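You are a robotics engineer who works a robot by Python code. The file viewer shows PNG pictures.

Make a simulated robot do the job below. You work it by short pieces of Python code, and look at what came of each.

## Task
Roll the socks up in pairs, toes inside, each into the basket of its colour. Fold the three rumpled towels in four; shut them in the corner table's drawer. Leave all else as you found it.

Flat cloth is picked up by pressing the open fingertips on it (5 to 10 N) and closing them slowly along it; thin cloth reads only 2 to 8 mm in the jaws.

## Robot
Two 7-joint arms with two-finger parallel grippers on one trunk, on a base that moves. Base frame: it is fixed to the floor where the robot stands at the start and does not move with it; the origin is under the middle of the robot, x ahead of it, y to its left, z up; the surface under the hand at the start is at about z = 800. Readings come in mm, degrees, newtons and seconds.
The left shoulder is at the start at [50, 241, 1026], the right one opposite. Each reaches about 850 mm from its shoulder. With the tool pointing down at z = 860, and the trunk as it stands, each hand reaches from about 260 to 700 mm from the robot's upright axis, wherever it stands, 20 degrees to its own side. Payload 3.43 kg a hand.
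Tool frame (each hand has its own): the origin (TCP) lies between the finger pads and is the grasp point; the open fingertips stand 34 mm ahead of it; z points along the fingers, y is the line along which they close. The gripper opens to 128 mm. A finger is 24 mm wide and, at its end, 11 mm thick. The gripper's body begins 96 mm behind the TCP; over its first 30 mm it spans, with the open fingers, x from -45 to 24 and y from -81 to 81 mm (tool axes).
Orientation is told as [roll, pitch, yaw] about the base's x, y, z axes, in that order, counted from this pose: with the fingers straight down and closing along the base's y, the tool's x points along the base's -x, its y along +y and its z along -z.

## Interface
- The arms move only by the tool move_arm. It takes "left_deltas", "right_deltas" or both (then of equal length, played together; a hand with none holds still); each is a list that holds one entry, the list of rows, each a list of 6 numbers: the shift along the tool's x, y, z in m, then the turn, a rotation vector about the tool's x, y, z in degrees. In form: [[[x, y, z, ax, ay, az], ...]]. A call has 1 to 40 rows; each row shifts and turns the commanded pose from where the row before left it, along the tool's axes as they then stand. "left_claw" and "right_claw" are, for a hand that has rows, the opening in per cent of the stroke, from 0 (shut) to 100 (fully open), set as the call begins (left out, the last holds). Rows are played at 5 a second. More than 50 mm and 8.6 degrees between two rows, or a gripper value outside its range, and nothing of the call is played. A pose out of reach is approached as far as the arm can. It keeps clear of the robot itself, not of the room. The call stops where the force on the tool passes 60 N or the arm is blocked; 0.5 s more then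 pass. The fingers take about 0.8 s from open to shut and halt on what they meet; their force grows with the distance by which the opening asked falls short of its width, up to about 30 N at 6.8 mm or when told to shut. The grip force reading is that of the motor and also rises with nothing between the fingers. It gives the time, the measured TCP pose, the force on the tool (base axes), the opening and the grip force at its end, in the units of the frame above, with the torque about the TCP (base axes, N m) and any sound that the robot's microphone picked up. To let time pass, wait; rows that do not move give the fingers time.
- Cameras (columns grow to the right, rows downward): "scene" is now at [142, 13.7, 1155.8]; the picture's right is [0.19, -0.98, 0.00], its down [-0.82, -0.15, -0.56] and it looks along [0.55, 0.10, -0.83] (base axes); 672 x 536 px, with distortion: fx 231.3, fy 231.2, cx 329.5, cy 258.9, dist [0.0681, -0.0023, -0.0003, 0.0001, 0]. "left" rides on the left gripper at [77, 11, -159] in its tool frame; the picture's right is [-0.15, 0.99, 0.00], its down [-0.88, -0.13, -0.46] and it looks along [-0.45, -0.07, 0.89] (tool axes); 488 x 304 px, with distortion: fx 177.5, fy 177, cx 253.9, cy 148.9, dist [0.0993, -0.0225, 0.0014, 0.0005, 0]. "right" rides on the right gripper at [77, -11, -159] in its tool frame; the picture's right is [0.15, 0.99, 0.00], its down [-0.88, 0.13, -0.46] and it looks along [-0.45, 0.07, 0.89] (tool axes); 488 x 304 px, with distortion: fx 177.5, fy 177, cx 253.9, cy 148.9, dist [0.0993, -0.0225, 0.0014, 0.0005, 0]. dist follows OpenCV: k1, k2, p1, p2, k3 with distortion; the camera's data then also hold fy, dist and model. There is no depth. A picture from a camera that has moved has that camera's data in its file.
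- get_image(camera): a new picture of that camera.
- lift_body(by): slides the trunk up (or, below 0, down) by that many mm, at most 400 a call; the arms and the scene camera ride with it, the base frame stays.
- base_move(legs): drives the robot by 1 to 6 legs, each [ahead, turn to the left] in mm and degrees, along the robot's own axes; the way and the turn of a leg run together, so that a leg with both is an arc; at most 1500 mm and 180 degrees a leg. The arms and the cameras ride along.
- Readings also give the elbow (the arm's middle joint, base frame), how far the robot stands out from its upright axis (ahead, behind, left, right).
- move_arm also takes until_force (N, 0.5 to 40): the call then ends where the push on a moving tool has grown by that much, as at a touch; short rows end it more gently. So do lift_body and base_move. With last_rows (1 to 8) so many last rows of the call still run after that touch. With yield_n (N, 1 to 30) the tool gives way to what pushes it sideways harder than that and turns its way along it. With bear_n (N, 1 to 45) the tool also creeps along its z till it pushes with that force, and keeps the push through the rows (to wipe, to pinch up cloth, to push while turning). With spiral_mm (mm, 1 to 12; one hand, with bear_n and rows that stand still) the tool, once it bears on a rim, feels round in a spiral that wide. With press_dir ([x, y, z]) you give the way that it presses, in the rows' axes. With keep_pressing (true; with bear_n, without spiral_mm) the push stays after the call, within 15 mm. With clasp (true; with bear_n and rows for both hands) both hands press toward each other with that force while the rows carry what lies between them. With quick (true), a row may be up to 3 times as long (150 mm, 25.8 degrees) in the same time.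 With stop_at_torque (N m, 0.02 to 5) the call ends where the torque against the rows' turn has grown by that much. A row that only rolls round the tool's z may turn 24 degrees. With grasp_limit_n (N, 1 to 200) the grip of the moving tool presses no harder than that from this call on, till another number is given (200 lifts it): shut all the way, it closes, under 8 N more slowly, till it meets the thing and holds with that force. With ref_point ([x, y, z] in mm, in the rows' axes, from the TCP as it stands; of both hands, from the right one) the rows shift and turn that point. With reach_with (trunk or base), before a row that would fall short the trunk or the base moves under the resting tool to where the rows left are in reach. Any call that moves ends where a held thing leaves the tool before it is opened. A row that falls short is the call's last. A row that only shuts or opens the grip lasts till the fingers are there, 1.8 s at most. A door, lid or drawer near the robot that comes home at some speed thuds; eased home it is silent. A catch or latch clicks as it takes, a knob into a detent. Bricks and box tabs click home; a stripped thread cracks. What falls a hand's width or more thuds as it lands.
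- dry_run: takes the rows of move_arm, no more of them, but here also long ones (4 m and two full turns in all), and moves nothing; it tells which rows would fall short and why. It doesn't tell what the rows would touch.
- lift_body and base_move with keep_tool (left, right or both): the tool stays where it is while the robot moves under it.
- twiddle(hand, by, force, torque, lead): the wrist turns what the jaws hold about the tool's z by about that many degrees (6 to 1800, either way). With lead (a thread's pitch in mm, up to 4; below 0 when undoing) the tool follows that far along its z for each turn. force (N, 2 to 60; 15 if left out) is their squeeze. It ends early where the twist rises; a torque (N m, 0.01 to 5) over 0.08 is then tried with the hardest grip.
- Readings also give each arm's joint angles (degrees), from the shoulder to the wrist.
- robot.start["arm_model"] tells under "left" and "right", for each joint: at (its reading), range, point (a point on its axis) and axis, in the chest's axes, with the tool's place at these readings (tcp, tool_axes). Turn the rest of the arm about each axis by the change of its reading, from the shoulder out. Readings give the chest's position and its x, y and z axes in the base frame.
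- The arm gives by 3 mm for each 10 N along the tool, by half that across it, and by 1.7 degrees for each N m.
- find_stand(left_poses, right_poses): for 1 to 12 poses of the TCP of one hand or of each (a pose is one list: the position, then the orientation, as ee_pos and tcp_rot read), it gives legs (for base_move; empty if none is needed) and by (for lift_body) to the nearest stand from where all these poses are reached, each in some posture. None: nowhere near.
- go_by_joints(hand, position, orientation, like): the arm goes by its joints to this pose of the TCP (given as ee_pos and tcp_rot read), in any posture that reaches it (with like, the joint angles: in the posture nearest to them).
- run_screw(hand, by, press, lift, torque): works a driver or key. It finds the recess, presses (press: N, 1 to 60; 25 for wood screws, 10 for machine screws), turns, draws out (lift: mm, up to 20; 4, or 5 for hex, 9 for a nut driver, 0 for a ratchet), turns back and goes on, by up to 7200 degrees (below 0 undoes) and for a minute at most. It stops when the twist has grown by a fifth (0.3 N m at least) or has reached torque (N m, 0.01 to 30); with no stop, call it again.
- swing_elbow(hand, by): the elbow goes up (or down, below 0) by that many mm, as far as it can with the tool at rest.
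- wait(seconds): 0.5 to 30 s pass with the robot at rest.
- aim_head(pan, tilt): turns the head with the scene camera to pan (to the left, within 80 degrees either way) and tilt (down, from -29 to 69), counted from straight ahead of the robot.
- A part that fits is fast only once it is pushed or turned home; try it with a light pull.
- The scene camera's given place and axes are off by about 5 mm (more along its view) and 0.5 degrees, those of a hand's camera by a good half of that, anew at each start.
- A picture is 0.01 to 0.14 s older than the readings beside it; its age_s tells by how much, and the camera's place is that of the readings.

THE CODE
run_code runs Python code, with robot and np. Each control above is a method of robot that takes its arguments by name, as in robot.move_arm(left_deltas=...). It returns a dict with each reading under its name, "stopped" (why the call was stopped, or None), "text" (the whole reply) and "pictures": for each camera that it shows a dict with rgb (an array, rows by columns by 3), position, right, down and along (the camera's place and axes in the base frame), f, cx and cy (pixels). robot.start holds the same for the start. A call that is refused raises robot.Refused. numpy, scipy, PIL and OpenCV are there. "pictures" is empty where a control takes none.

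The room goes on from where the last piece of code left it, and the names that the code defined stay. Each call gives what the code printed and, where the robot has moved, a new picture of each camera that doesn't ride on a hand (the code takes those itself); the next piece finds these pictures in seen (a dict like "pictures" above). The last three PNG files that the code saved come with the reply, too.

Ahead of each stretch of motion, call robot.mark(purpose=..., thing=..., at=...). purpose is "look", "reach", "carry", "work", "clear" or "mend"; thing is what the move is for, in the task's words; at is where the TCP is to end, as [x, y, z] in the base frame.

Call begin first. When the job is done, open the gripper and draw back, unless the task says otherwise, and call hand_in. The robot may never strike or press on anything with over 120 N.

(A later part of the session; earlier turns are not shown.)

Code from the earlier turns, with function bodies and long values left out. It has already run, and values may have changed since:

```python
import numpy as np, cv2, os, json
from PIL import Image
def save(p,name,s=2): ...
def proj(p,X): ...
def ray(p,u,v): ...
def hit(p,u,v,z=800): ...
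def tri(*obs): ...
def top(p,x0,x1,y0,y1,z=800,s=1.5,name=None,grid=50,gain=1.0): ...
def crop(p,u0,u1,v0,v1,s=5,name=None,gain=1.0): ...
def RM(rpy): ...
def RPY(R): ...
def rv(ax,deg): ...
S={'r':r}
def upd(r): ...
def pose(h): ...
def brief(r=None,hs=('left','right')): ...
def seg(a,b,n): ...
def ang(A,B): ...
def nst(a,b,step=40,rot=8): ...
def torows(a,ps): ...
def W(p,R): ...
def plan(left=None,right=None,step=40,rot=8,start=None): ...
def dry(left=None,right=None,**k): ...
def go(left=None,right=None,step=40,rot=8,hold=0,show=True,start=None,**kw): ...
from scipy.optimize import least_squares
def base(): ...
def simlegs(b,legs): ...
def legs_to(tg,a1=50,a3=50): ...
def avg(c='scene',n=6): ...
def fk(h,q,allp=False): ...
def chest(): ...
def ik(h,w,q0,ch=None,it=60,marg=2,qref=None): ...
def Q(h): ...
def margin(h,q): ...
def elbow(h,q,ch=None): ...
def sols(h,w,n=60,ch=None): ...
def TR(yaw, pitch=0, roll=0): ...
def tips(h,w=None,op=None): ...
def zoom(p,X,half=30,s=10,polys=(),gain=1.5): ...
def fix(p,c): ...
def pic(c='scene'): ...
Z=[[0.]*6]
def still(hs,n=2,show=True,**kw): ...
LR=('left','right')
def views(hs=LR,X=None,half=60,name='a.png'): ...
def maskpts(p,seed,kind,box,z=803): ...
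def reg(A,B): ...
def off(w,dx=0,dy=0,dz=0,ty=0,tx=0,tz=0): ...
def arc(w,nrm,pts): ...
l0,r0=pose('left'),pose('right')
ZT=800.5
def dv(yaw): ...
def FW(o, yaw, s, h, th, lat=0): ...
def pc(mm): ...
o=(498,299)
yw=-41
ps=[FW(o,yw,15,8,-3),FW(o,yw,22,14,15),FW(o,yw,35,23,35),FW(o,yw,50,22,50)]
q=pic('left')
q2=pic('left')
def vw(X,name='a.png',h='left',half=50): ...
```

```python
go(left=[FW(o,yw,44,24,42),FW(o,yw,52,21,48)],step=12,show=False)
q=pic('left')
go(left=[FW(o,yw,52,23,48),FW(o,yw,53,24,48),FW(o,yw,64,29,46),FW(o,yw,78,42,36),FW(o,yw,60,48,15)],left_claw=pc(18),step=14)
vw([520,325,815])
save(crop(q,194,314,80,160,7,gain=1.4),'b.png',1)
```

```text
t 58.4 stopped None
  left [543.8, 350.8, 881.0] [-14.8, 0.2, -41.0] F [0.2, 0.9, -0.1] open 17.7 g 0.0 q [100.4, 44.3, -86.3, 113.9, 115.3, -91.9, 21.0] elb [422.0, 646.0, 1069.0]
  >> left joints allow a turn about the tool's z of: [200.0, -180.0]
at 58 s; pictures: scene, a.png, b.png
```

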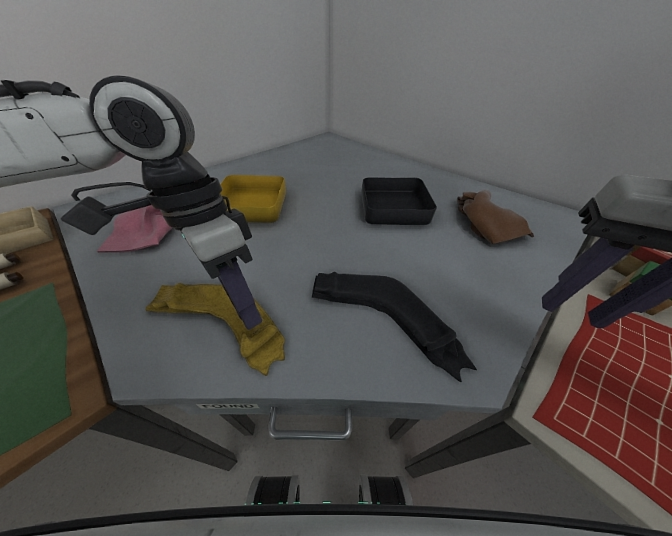

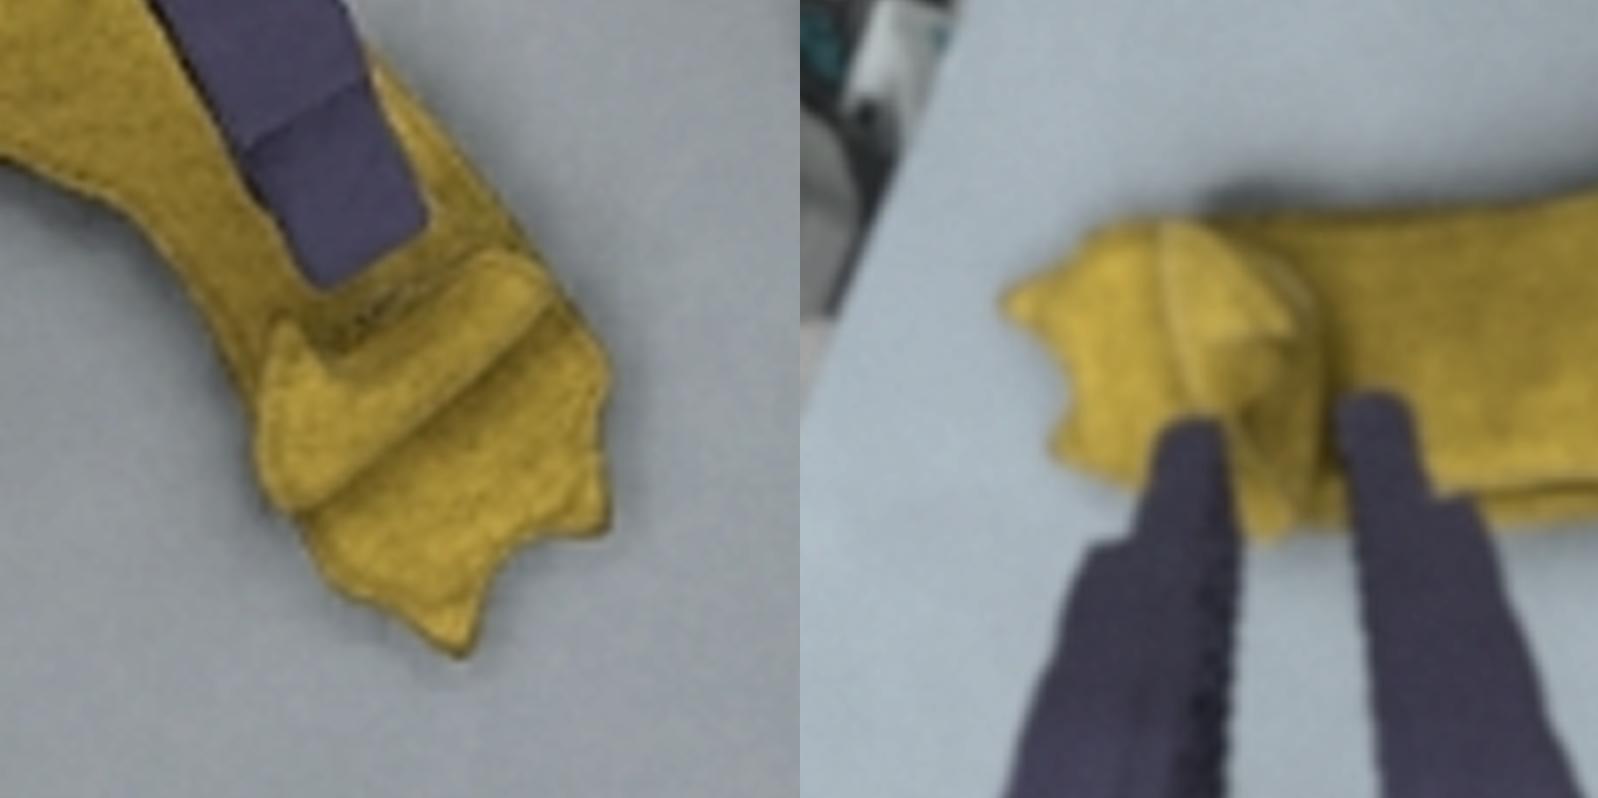

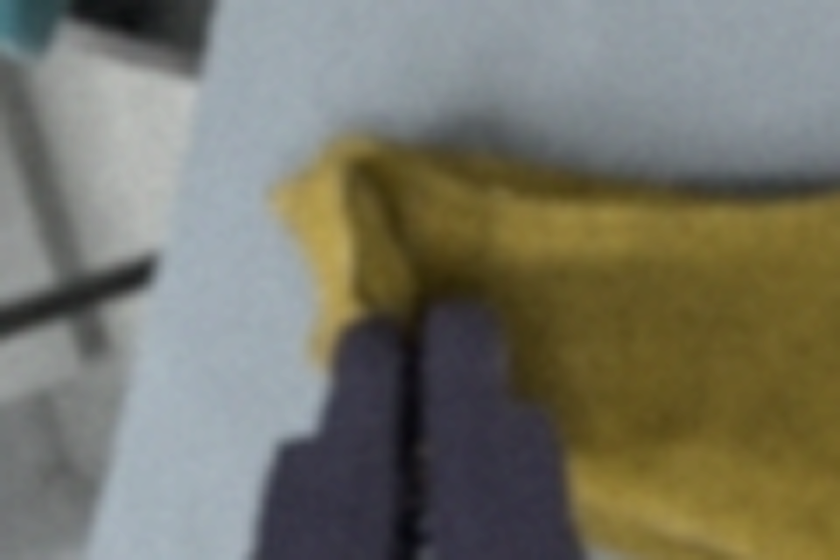

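```python
def along(p,o,yaw,s0=-40,s1=200,w=70,z=808,sc=4,gain=1.5):
    d=dv(yaw); n=np.array([d[1],-d[0]])
    ss=s0+np.arange(int((s1-s0)*sc))/sc; ll=-w+np.arange(int(2*w*sc))/sc
    SS,LL=np.meshgrid(ss,ll)
    X=np.stack([o[0]+SS*d[0]+LL*n[0],o[1]+SS*d[1]+LL*n[1],np.full_like(SS,z)],-1)
    uv=proj(p,X).astype(np.float32)
    im=np.clip(cv2.remap(np.ascontiguousarray(p['rgb']),uv[...,0],uv[...,1],cv2.INTER_CUBIC)*gain,0,255).astype(np.uint8)
    ov=im.copy()
    for s in range(int(np.ceil(s0/20))*20,int(s1),20):
        c=int((s-s0)*sc);cv2.line(ov,(c,0),(c,len(im)),(0,255,255),1);cv2.putText(im,str(s),(c+2,12),0,.45,(255,0,0),1);cv2.putText(ov,str(s),(c+2,12),0,.45,(255,0,0),1)
    for l in range(-(w//20)*20,w,20):
        c=int((l+w)*sc);cv2.line(ov,(0,c),(im.shape[1],c),(0,255,255),1);cv2.putText(im,str(l),(2,c-2),0,.45,(255,0,0),1);cv2.putText(ov,str(l),(2,c-2),0,.45,(255,0,0),1)
    return cv2.addWeighted(ov,.25,im,.75,0)
def al2(o,yaw,h='left',name='c.png',**k):
    Image.fromarray(np.vstack([along(S[c],o,yaw,**k) for c in('p',h)])).save(name)
al2(o,yw)
```

```text
at 58 s; pictures: c.png
```

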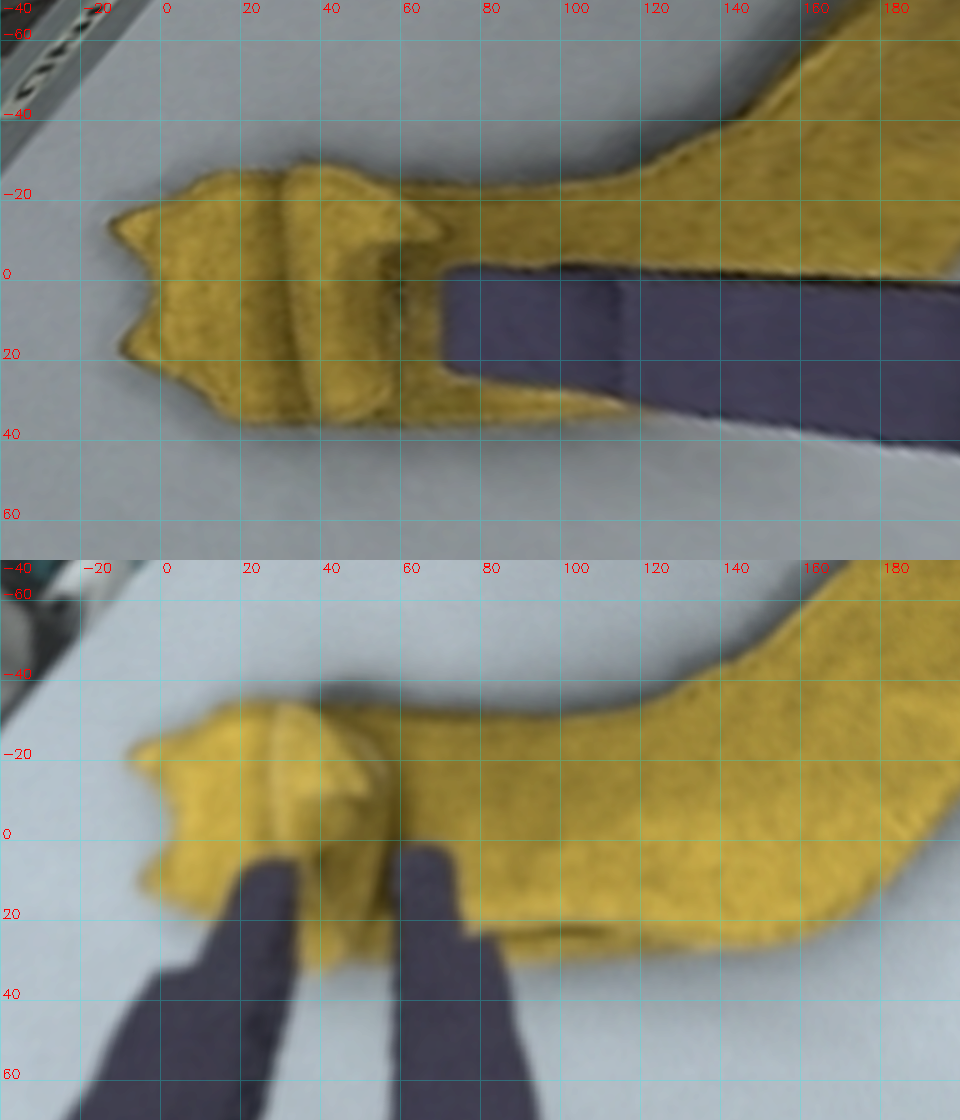

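```python
robot.mark(purpose='work',thing='yellow socks: lower toe over the upper',at=FW(o,yw,64,22,48)[0].round().tolist())
go(left=[FW(o,yw,20,40,2),FW(o,yw,8,22,0),FW(o,yw,9,5,0,-2)],left_claw=pc(19),step=[25,18,17],show=False)
still(['left'],4,bear_n=7)
still(['left'],5,bear_n=7,left_claw=0)
q2=pic('left')
if S['r']['left_opening']>1.2:
    go(left=[FW(o,yw,14,18,10,-2),FW(o,yw,30,32,26,-2),FW(o,yw,52,31,42,-2),FW(o,yw,66,24,48,-2)],step=13)
vw([535,340,815])
save(crop(q2,194,314,80,160,7,gain=1.4),'b.png',1)
```

```text
t 60.9 stopped None
  left [502.3, 307.3, 836.3] [-0.1, -0.1, -40.8] F [-1.6, 0.1, 9.5] open 17.7 g 0.2 q [102.0, 33.8, -91.7, 129.5, 100.9, -87.4, 44.9] elb [461.0, 606.0, 1081.0]
  >> left joints allow a turn about the tool's z of: [220.0, -130.0]
t 62.9 stopped None
  left [502.5, 307.0, 836.5] [-0.2, -0.2, -40.9] F [-1.1, -0.1, 7.6] open 1.9 g 18.4 q [102.0, 33.9, -91.5, 129.6, 101.0, -87.4, 44.8] elb [460.0, 606.0, 1081.0]
  >> left joints allow a turn about the tool's z of: [220.0, -130.0]
t 65.4 stopped None
  left [555.1, 369.7, 845.0] [-47.8, 0.1, -41.2] F [0.8, 0.7, 2.7] open 1.6 g 18.1 q [82.4, 47.1, -83.2, 91.8, 132.6, -95.8, -3.3] elb [413.0, 656.0, 998.0]
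  >> left joints allow a turn about the tool's z of: [180.0, -200.0]
at 65 s; pictures: scene, a.png, b.png
```

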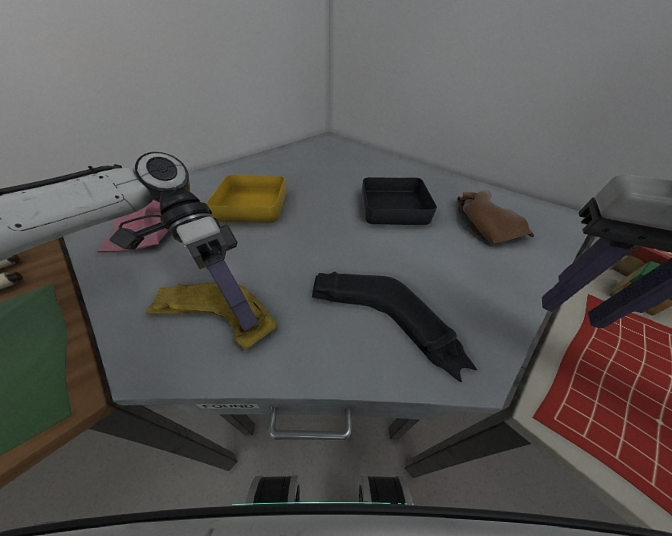

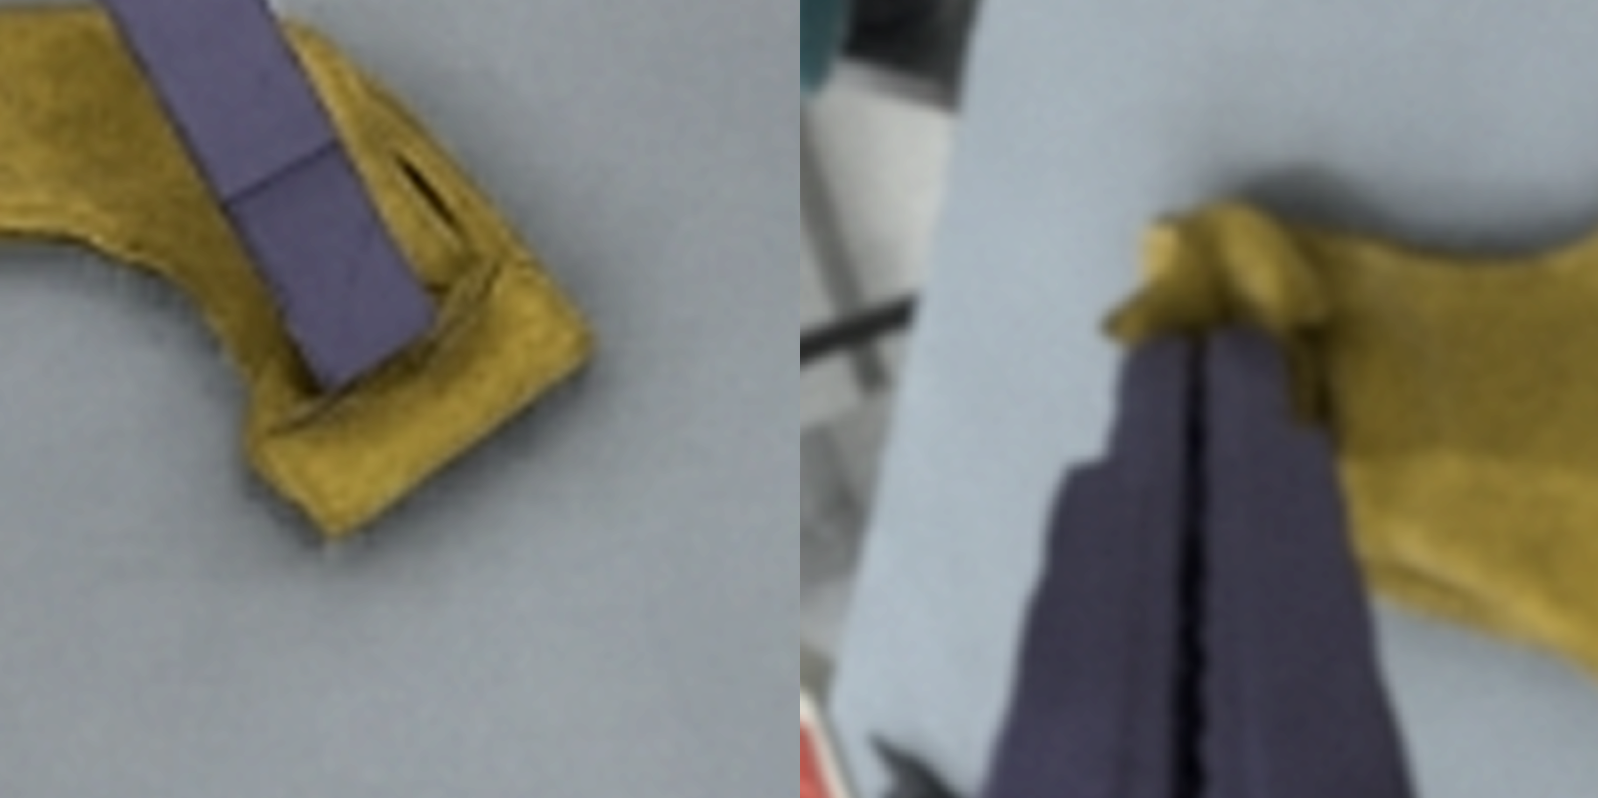

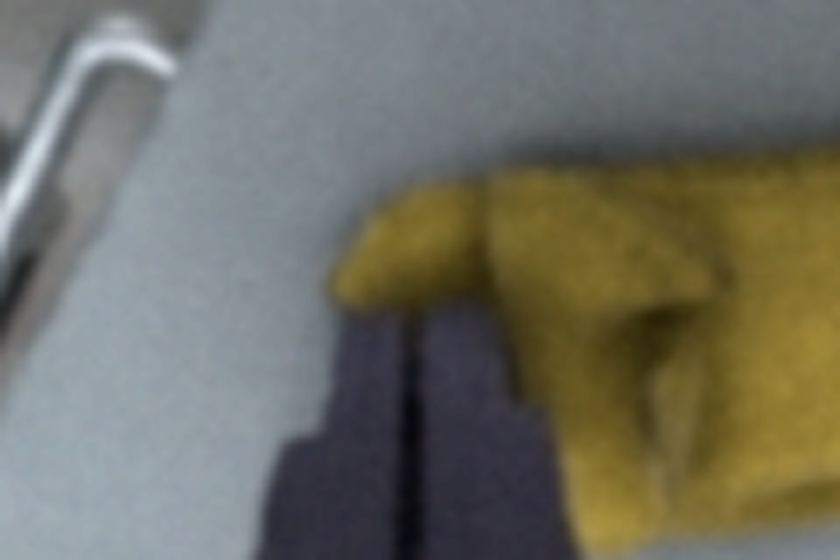

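```python
go(left=[FW(o,yw,69,24,48,-2),FW(o,yw,73,25,48,-2),FW(o,yw,86,27,46,-2),FW(o,yw,98,40,36,-2),FW(o,yw,85,52,10,-2)],left_claw=pc(16),step=14)
vw([540,345,815]); al2(o,yw)
```

```text
t 67.6 stopped None
  left [556.7, 369.5, 886.0] [-10.3, 0.0, -40.7] F [-0.3, 0.5, 0.6] open 15.8 g 0.0 q [100.4, 45.0, -84.8, 113.4, 111.6, -95.0, 20.5] elb [419.0, 648.0, 1070.0]
  >> left joints allow a turn about the tool's z of: [190.0, -180.0]
at 68 s; pictures: scene, a.png, c.png
```

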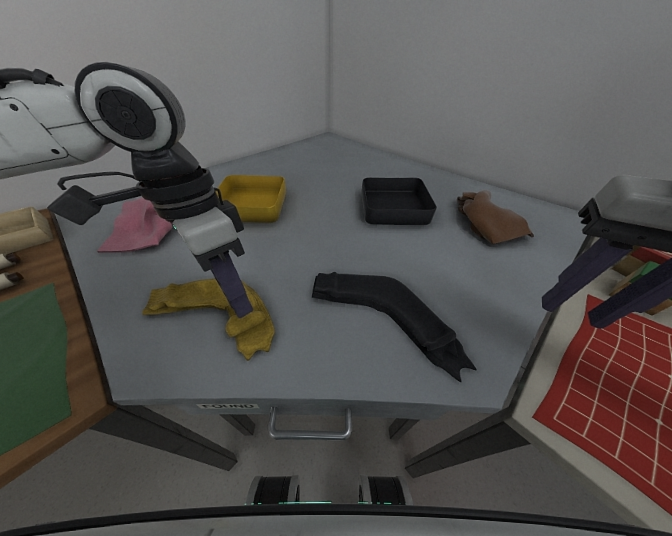

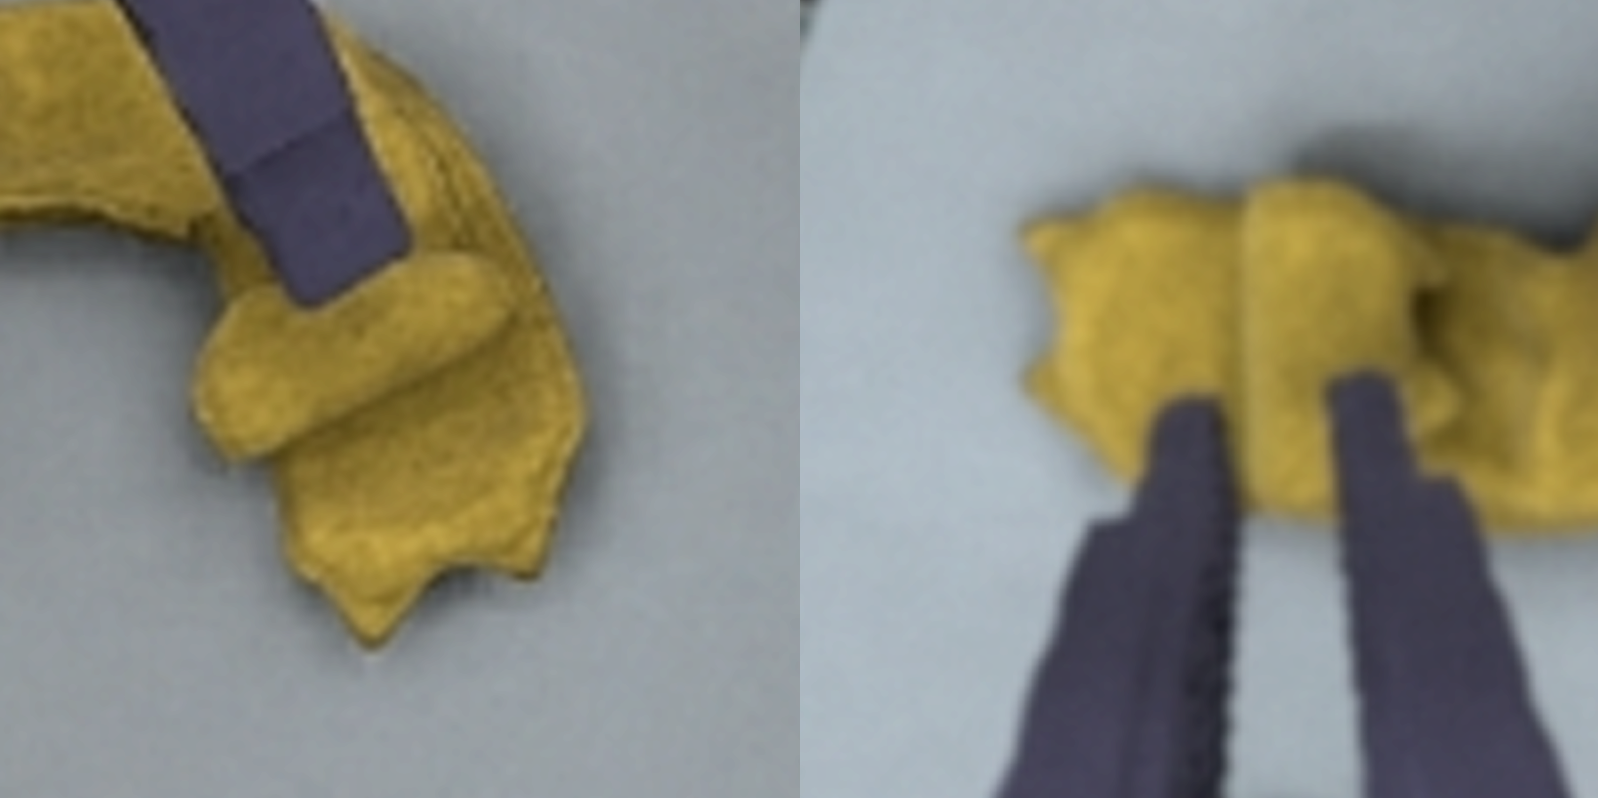

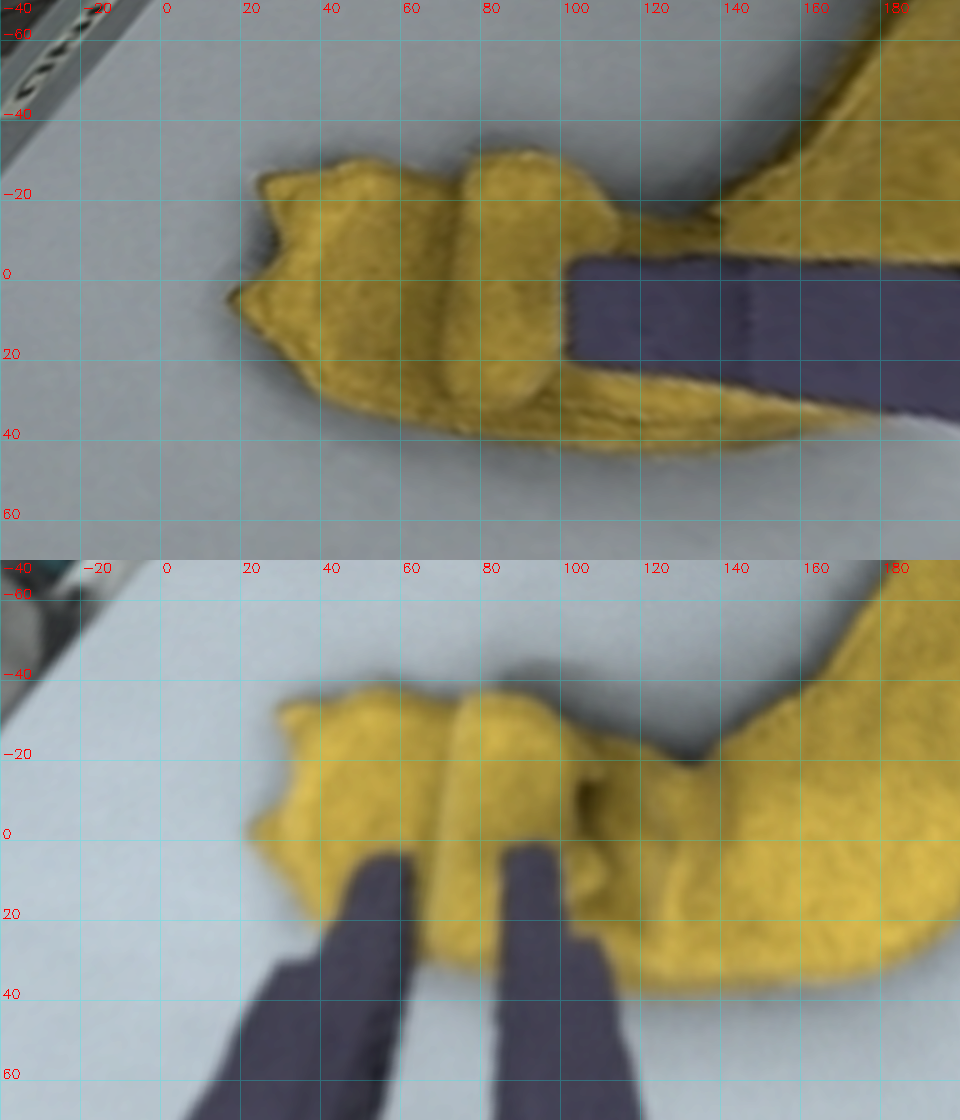

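```python
c,C=chest(); CH=(c+[0,0,180],C)
def rob(p): return C.T@(np.array(p,float)-[c[0],c[1],0])
def wor(p): return C@np.array(p,float)+[c[0],c[1],0]
def winder(tip,yaw,pitch,q0=(70,50,-80,100),ch=CH,h='right'):
    dirv=np.array([np.cos(np.radians(yaw))*np.cos(np.radians(pitch)),np.sin(np.radians(yaw))*np.cos(np.radians(pitch)),-np.sin(np.radians(pitch))])
    def f(z):
        p,T=fk(h,list(z)+[0,0,0]); t=p+34*T[:,2]+[0,0,ch[0][2]]
        return np.r_[(t-tip)*[1,1,3]/50,(T[:,2]-dirv)*8]
    return least_squares(f,q0).x
for tip,yaw,pit in [((450,-40,935),60,18),((450,-40,935),70,18),((470,-20,935),65,22),((450,0,935),70,15),((480,-40,935),55,10)]:
    z=winder(np.array(tip),yaw,pit); p,T,pts,axs=fk('right',list(z)+[0,0,0],True)
    out=[]
    for a,b in((-160,-168),(160,168)):
        T2=fk('right',list(z)+[a,0,b])[1]; out.append((T2[:,1].round(2),T2[:,0].round(2)))
    print(z.round(),'tip',(p+34*T[:,2]+[0,0,CH[0][2]]).round(),'dir',T[:,2].round(2),'elb',(pts[3]+[0,0,CH[0][2]]).round(),'axes5,7',axs[4]@T[:,2],axs[6]@T[:,2]); print('    y,x',out)
top(S['p'],480,700,330,620,z=806,s=3,gain=1.5,grid=25,name='a.png');
```

```text
[ 54.  64. -88. 120.] tip [453. -45. 935.] dir [ 0.46  0.83 -0.3 ] elb [ 176. -510. 1115.] axes5,7 1.0000007766422123 1.000000784999692
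    y,x [(array([-0.84,  0.3 , -0.45]), array([ 0.28, -0.46, -0.84])), (array([-0.11, -0.28, -0.95]), array([ 0.88, -0.47,  0.03]))]
[  68.   60. -102.  121.] tip [439. -21. 936.] dir [ 0.38  0.86 -0.34] elb [ 206. -501. 1138.] axes5,7 1.0000007766422123 1.0000007849996917
    y,x [(array([-0.85,  0.18, -0.49]), array([ 0.36, -0.48, -0.8 ])), (array([-0.05, -0.35, -0.94]), array([ 0.92, -0.37,  0.09]))]
[  76.   56. -108.  116.] tip [470. -20. 935.] dir [ 0.39  0.84 -0.37] elb [ 231. -489. 1155.] axes5,7 1.0000007766422119 1.0000007849996917
    y,x [(array([-0.82,  0.13, -0.56]), array([ 0.42, -0.53, -0.74])), (array([ 0.02, -0.41, -0.91]), array([ 0.92, -0.35,  0.18]))]
[ 60.  55. -94. 117.] tip [442.  12. 936.] dir [ 0.37  0.89 -0.28] elb [ 217. -484. 1106.] axes5,7 1.000000776642212 1.0000007849996917
    y,x [(array([-0.86,  0.21, -0.46]), array([ 0.34, -0.41, -0.84])), (array([-0.07, -0.28, -0.96]), array([ 0.93, -0.37,  0.04]))]
[ 29.  56. -63. 116.] tip [480. -40. 935.] dir [ 0.56  0.81 -0.17] elb [ 147. -490. 1046.] axes5,7 1.0000007766422123 1.000000784999692
    y,x [(array([-0.81,  0.5 , -0.31]), array([ 0.17, -0.32, -0.93])), (array([-0.2 , -0.07, -0.98]), array([ 0.8 , -0.59, -0.13]))]
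at 68 s; pictures: a.png
```

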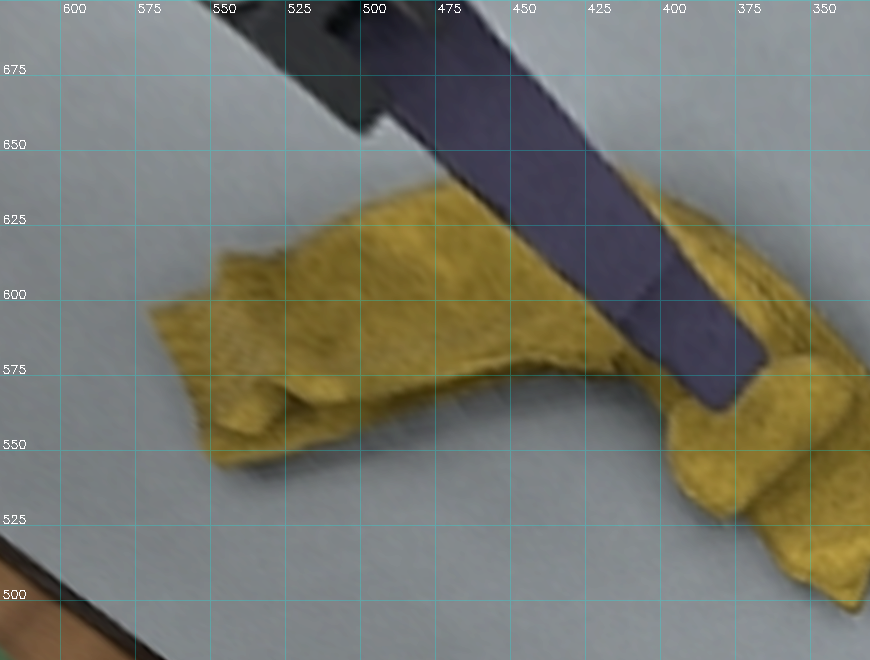

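```python
robot.mark(purpose='reach',thing='cuffs of the yellow socks',at=[582,530,838])
go(left=[W([575,470,890],TR(-5)),W([582,530,862],TR(18))],left_claw=pc(48),step=40)
S['left']=avg('left',3)
t=top(S['left'],500,660,440,620,z=805,s=5,gain=1.5,grid=20,name='a.png')
```

```text
t 69.7 stopped None
  left [582.6, 529.5, 862.4] [0.2, 0.1, 18.2] F [-1.7, -2.0, 0.9] open 47.7 g 0.1 q [103.9, 62.7, -93.2, 109.9, 99.1, -96.7, 56.1] elb [336.0, 695.9, 1062.0]
  >> left joints allow a turn about the tool's z of: [220.0, -110.0]
at 70 s; pictures: scene, a.png
```

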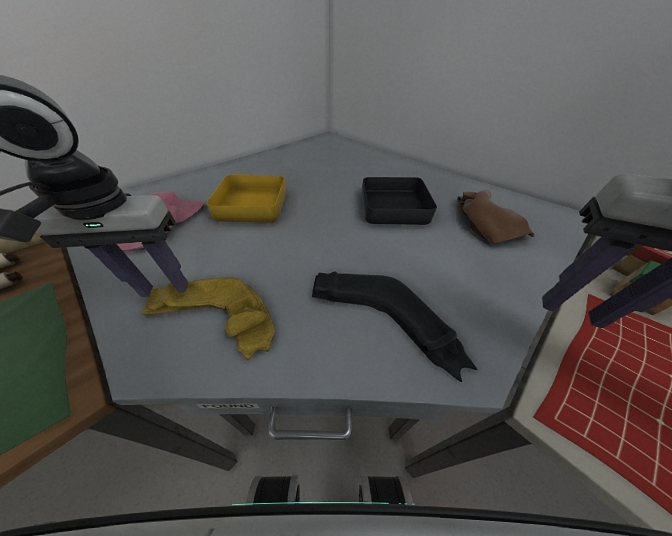

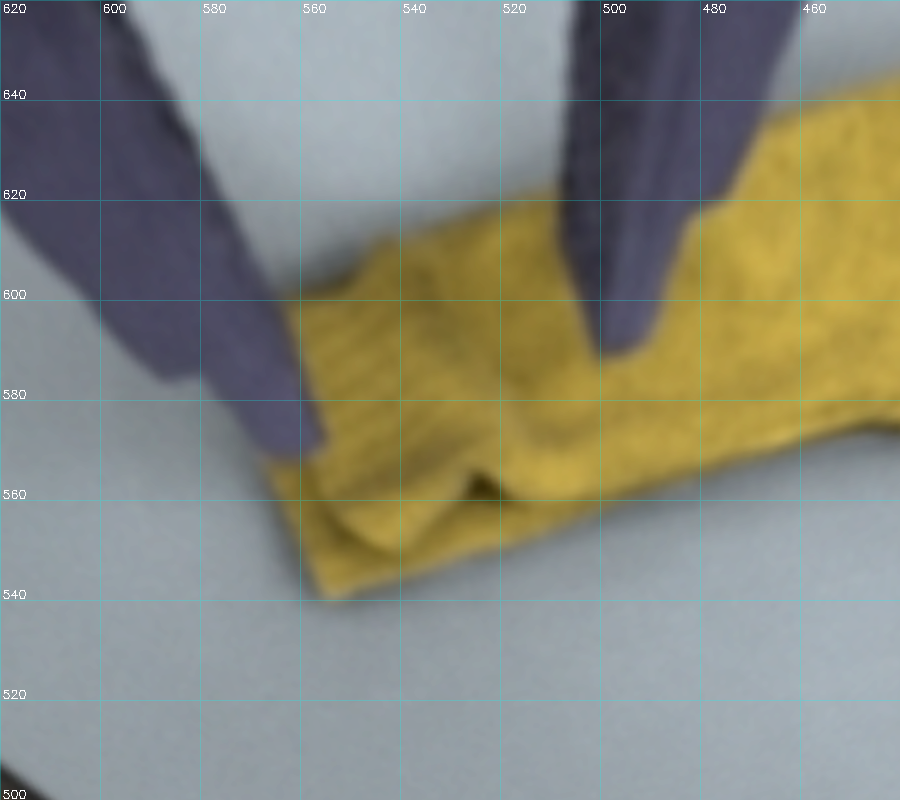

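```python
def TIP(x,y,h,R): return (np.array([x,y,ZT+h])-34*R[:,2],R)
go(left=[TIP(582,536,7,TR(20,0,-3))],step=12,show=False)
still(['left'],5,bear_n=8)
q=pic('left')
still(['left'],7,bear_n=8,left_claw=0)
q2=pic('left')
Image.fromarray(np.hstack([crop(x,194,314,80,160,7,gain=1.4) for x in(q,q2)])).save('a.png')
```

```text
t 71.8 stopped None
  left [581.7, 537.5, 838.6] [-2.7, -0.1, 19.5] F [-1.8, -1.0, 7.7] open 47.7 g 0.1 q [100.5, 66.1, -93.5, 110.5, 97.7, -91.9, 54.5] elb [321.0, 703.0, 1050.0]
  >> left joints allow a turn about the tool's z of: [220.0, -110.0]
t 75.2 stopped None
  left [581.8, 537.1, 838.4] [-3.1, -0.2, 19.8] F [-1.2, 1.6, 7.8] open 6.8 g 20.6 q [100.3, 66.4, -93.2, 110.6, 97.7, -91.7, 54.6] elb [320.0, 703.0, 1049.0]
  >> left joints allow a turn about the tool's z of: [220.0, -110.0]
at 75 s; pictures: scene, a.png
```

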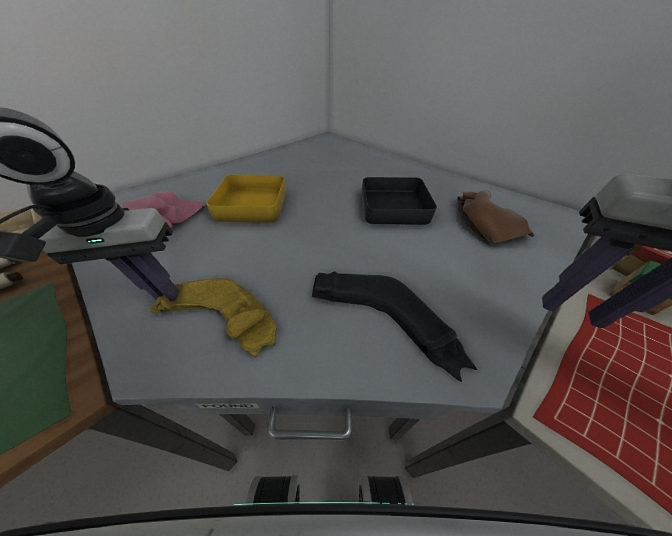

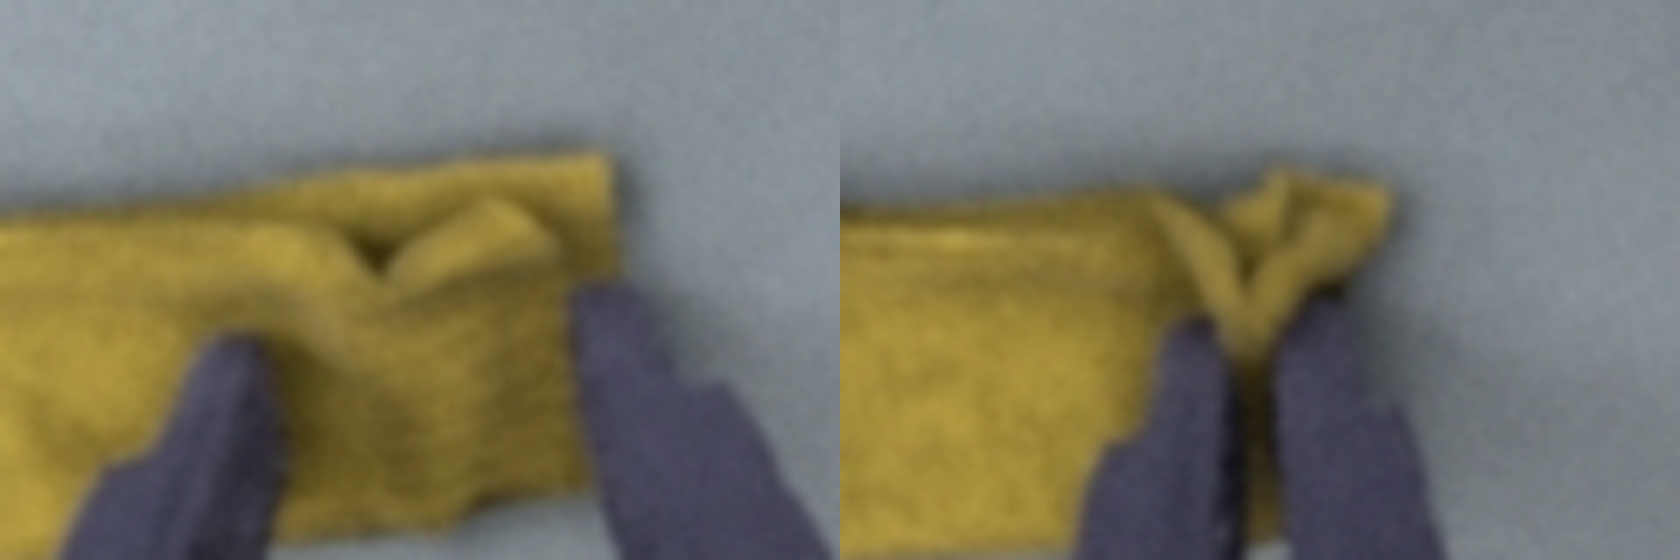

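```python
robot.mark(purpose='carry',thing='yellow socks, lifted by the cuffs',at=[582,537,1018])
upd(robot.lift_body(by=180)); brief(); 
c,C=chest(); print(c); CH=(c,C)
zW=winder(np.array((450,-15,950)),67,18,ch=CH); qW=np.r_[zW,-160,0,-168]; print(qW.round(1))
def hull(p,T):
    pts=[(x,y,z) for x in(-45,24) for y in(-81,81) for z in(-96,-160)]+[(x,y,34) for x in(-12,12) for y in(-30,30)]+[(100,0,-150),(100,0,-185)]
    return p+np.array(pts)@T.T
q0=Q('right')
for t in np.linspace(0,1,11):
    q=q0+(qW-q0)*t; a,b=fk('right',q); a=c+C@a;b=C@b; print(a.round(),b[:,2].round(2),elbow('right',q).round(),hull(a,b)[:,2].min().round())
a,b=fk('right',qW); wW=(c+C@a,C@b)
```

```text
t 78.2 stopped None
  left [581.6, 537.5, 1014.7] [-3.1, 0.0, 19.7] F [-1.0, -1.1, -0.1] open 6.5 g 19.1 q [99.4, 66.4, -93.2, 110.7, 97.3, -91.3, 54.5] elb [320.0, 703.0, 1229.0]
  right [609.1, -110.0, 1100.1] [-0.3, -0.3, -20.3] F [0.0, 0.4, -0.6] open 37.5 g 0.1 q [110.0, 75.5, -85.4, 122.3, -72.7, 107.5, -100.4] elb [447.0, -344.0, 1241.0]
[ 218.8  161.6 1206.6]
[  68.3   58.8 -100.   119.9 -160.     0.  -168. ]
[ 609. -110. 1100.] [ 0.   -0.01 -1.  ] [ 447. -344. 1241.] 1066.0
[ 653.  -86. 1075.] [ 0.13  0.05 -0.99] [ 457. -339. 1236.] 1038.0
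[ 693.  -62. 1054.] [ 0.26  0.11 -0.96] [ 467. -334. 1230.] 1014.0
[ 727.  -37. 1035.] [ 0.38  0.17 -0.91] [ 476. -329. 1223.] 995.0
[ 754.   -9. 1020.] [ 0.48  0.25 -0.84] [ 484. -324. 1214.] 982.0
[ 771.   23. 1008.] [ 0.54  0.35 -0.76] [ 492. -319. 1204.] 972.0
[775.  59. 997.] [ 0.57  0.46 -0.68] [ 498. -313. 1192.] 965.0
[766.  96. 987.] [ 0.56  0.59 -0.58] [ 504. -308. 1180.] 954.0
[743. 133. 978.] [ 0.5   0.71 -0.49] [ 508. -303. 1167.] 944.0
[705. 167. 969.] [ 0.39  0.83 -0.4 ] [ 511. -297. 1153.] 934.0
[654. 194. 961.] [ 0.23  0.92 -0.32] [ 512. -292. 1138.] 925.0
at 78 s; pictures: scene
```

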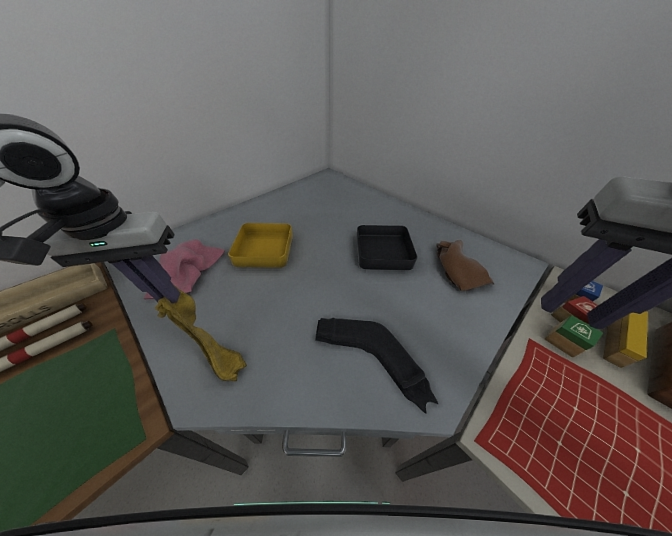

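```python
robot.mark(purpose='reach',thing='toes of the yellow socks',at=wW[0].round().tolist())
r=upd(robot.go_by_joints(hand='right',position=wW[0].tolist(),orientation=RPY(wW[1]).tolist(),like=qW.tolist())); brief()
print(robot.dry_run(right_deltas=[[[0,0,0,0,0,20]]*32])['text'])
wR=pose('right'); ax=wR[1][:,2]; tipR=wR[0]+34*ax; yawW=np.degrees(np.arctan2(ax[1],ax[0])); print(tipR,ax,yawW)
hang=TIP(tipR[0]+20,tipR[1]+100,150+300,TR(yawW))
q,e,a=ik('left',hang,Q('left')); print(q.round(),e,a,elbow('left',q))
dry(left=[TIP(600,470,330,TR(40)),hang])
```

```text
t 81.3 stopped None
  left [581.7, 537.4, 1015.4] [-3.1, 0.0, 19.8] F [-1.1, -1.3, -0.4] open 6.5 g 20.0 q [99.5, 66.4, -93.1, 110.6, 97.4, -91.5, 54.5] elb [320.0, 703.0, 1228.0]
  right [653.9, 194.6, 960.6] [-58.7, -52.8, 140.0] F [-3.1, 2.9, 2.7] open 37.5 g 0.1 q [68.2, 58.8, -99.9, 119.9, -158.2, 0.1, -169.8] elb [512.0, -292.0, 1137.0]
every row is in reach
[661.79605021 225.89859788 949.92057296] [ 0.23223677  0.920547   -0.3141008 ] 75.84080390457167
[ 128.   11.  -94.   55.  120. -113.  116.] 0.0018978076115562246 0.0005467034457917204 [ 461.58923624  486.92205419 1394.03442073]
every row is in reach
at 81 s; pictures: scene
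```

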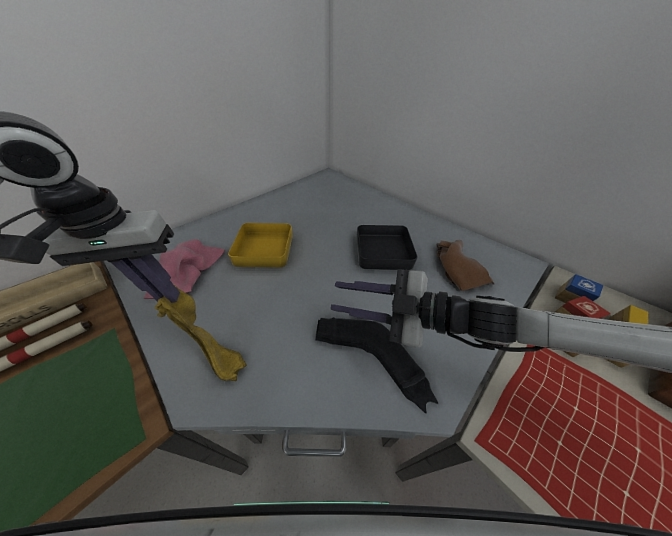

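```python
axh=np.r_[ax[:2],0]/np.linalg.norm(ax[:2]); eh=np.array([axh[1],-axh[0],0]); eu=np.cross(eh,ax)
print(eh,eu)
hp=tipR+axh*120
hang=TIP(hp[0],hp[1],425,TR(yawW))
robot.mark(purpose='carry',thing='yellow socks, toes to the right hand',at=hang[0].round().tolist())
d=plan(left=[TIP(600,480,310,TR(38)),TIP(665,390,405,TR(66)),hang],step=[35,35,20])
n=len(d['left_deltas'][0])
r=upd(robot.move_arm(left_deltas=d['left_deltas'],right_deltas=[Z*n],right_claw=pc(75))); brief()
upd(robot.wait(seconds=1))
def side(p,a0=-150,a1=200,u0=-100,u1=350,e=0,sc=2,gain=1.5):
    # vertical plane through the winder's axis; across: along the axis (level), up: z, both from the winder's tips
    aa=a1-np.arange(int((a1-a0)*sc))/sc; uu=u1-np.arange(int((u1-u0)*sc))/sc
    A,U=np.meshgrid(aa,uu); X=tipR+A[...,None]*axh+U[...,None]*np.array([0,0,1.])+e*eh
    uv=proj(p,X).astype(np.float32)
    im=np.clip(cv2.remap(np.ascontiguousarray(p['rgb']),uv[...,0],uv[...,1],cv2.INTER_CUBIC)*gain,0,255).astype(np.uint8); ov=im.copy()
    for s in range(int(np.ceil(a0/25))*25,int(a1),25):
        k=int((a1-s)*sc);cv2.line(ov,(k,0),(k,len(im)),(0,255,255),1)
        for I in(im,ov):cv2.putText(I,str(s),(k+2,12),0,.4,(255,0,0),1)
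    for s in range(int(np.ceil(u0/25))*25,int(u1),25):
        k=int((u1-s)*sc);cv2.line(ov,(0,k),(im.shape[1],k),(0,255,255),1)
        for I in(im,ov):cv2.putText(I,str(s),(2,k-2),0,.4,(255,0,0),1)
    return cv2.addWeighted(ov,.25,im,.75,0)
def wv(**k):
    for cc in('scene','left','right'): S[cc]=avg(cc,2)
    S['p']=S['scene']
    a=side(S['p'],**k); b=np.vstack([crop(S[cc],0,488,0,304,2,gain=1.3) for cc in LR])
    a=cv2.resize(a,(int(a.shape[1]*len(b)/len(a)),len(b)))
    Image.fromarray(np.hstack([a,b])).save('a.png')
wv()
```

```text
[ 0.9696198  -0.24461692  0.        ] [0.07683437 0.30455835 0.94938964]
t 84.4 stopped None
  left [690.2, 341.5, 1259.1] [0.2, -0.2, 75.5] F [-1.6, -0.4, 0.5] open 6.2 g 18.9 q [128.4, 13.4, -100.7, 59.1, 123.0, -108.2, 113.3] elb [457.0, 500.0, 1392.0]
  right [654.0, 194.5, 960.3] [-58.7, -52.8, 140.0] F [-3.2, 3.1, 2.3] open 75.6 g 0.0 q [68.4, 58.8, -99.9, 120.0, -158.2, 0.1, -169.8] elb [512.0, -292.0, 1136.0]
  >> left joints allow a turn about the tool's z of: [290.0, -70.0] | right joints allow a turn about the tool's z of: [360.0, 0.0]
at 86 s; pictures: scene, a.png
```

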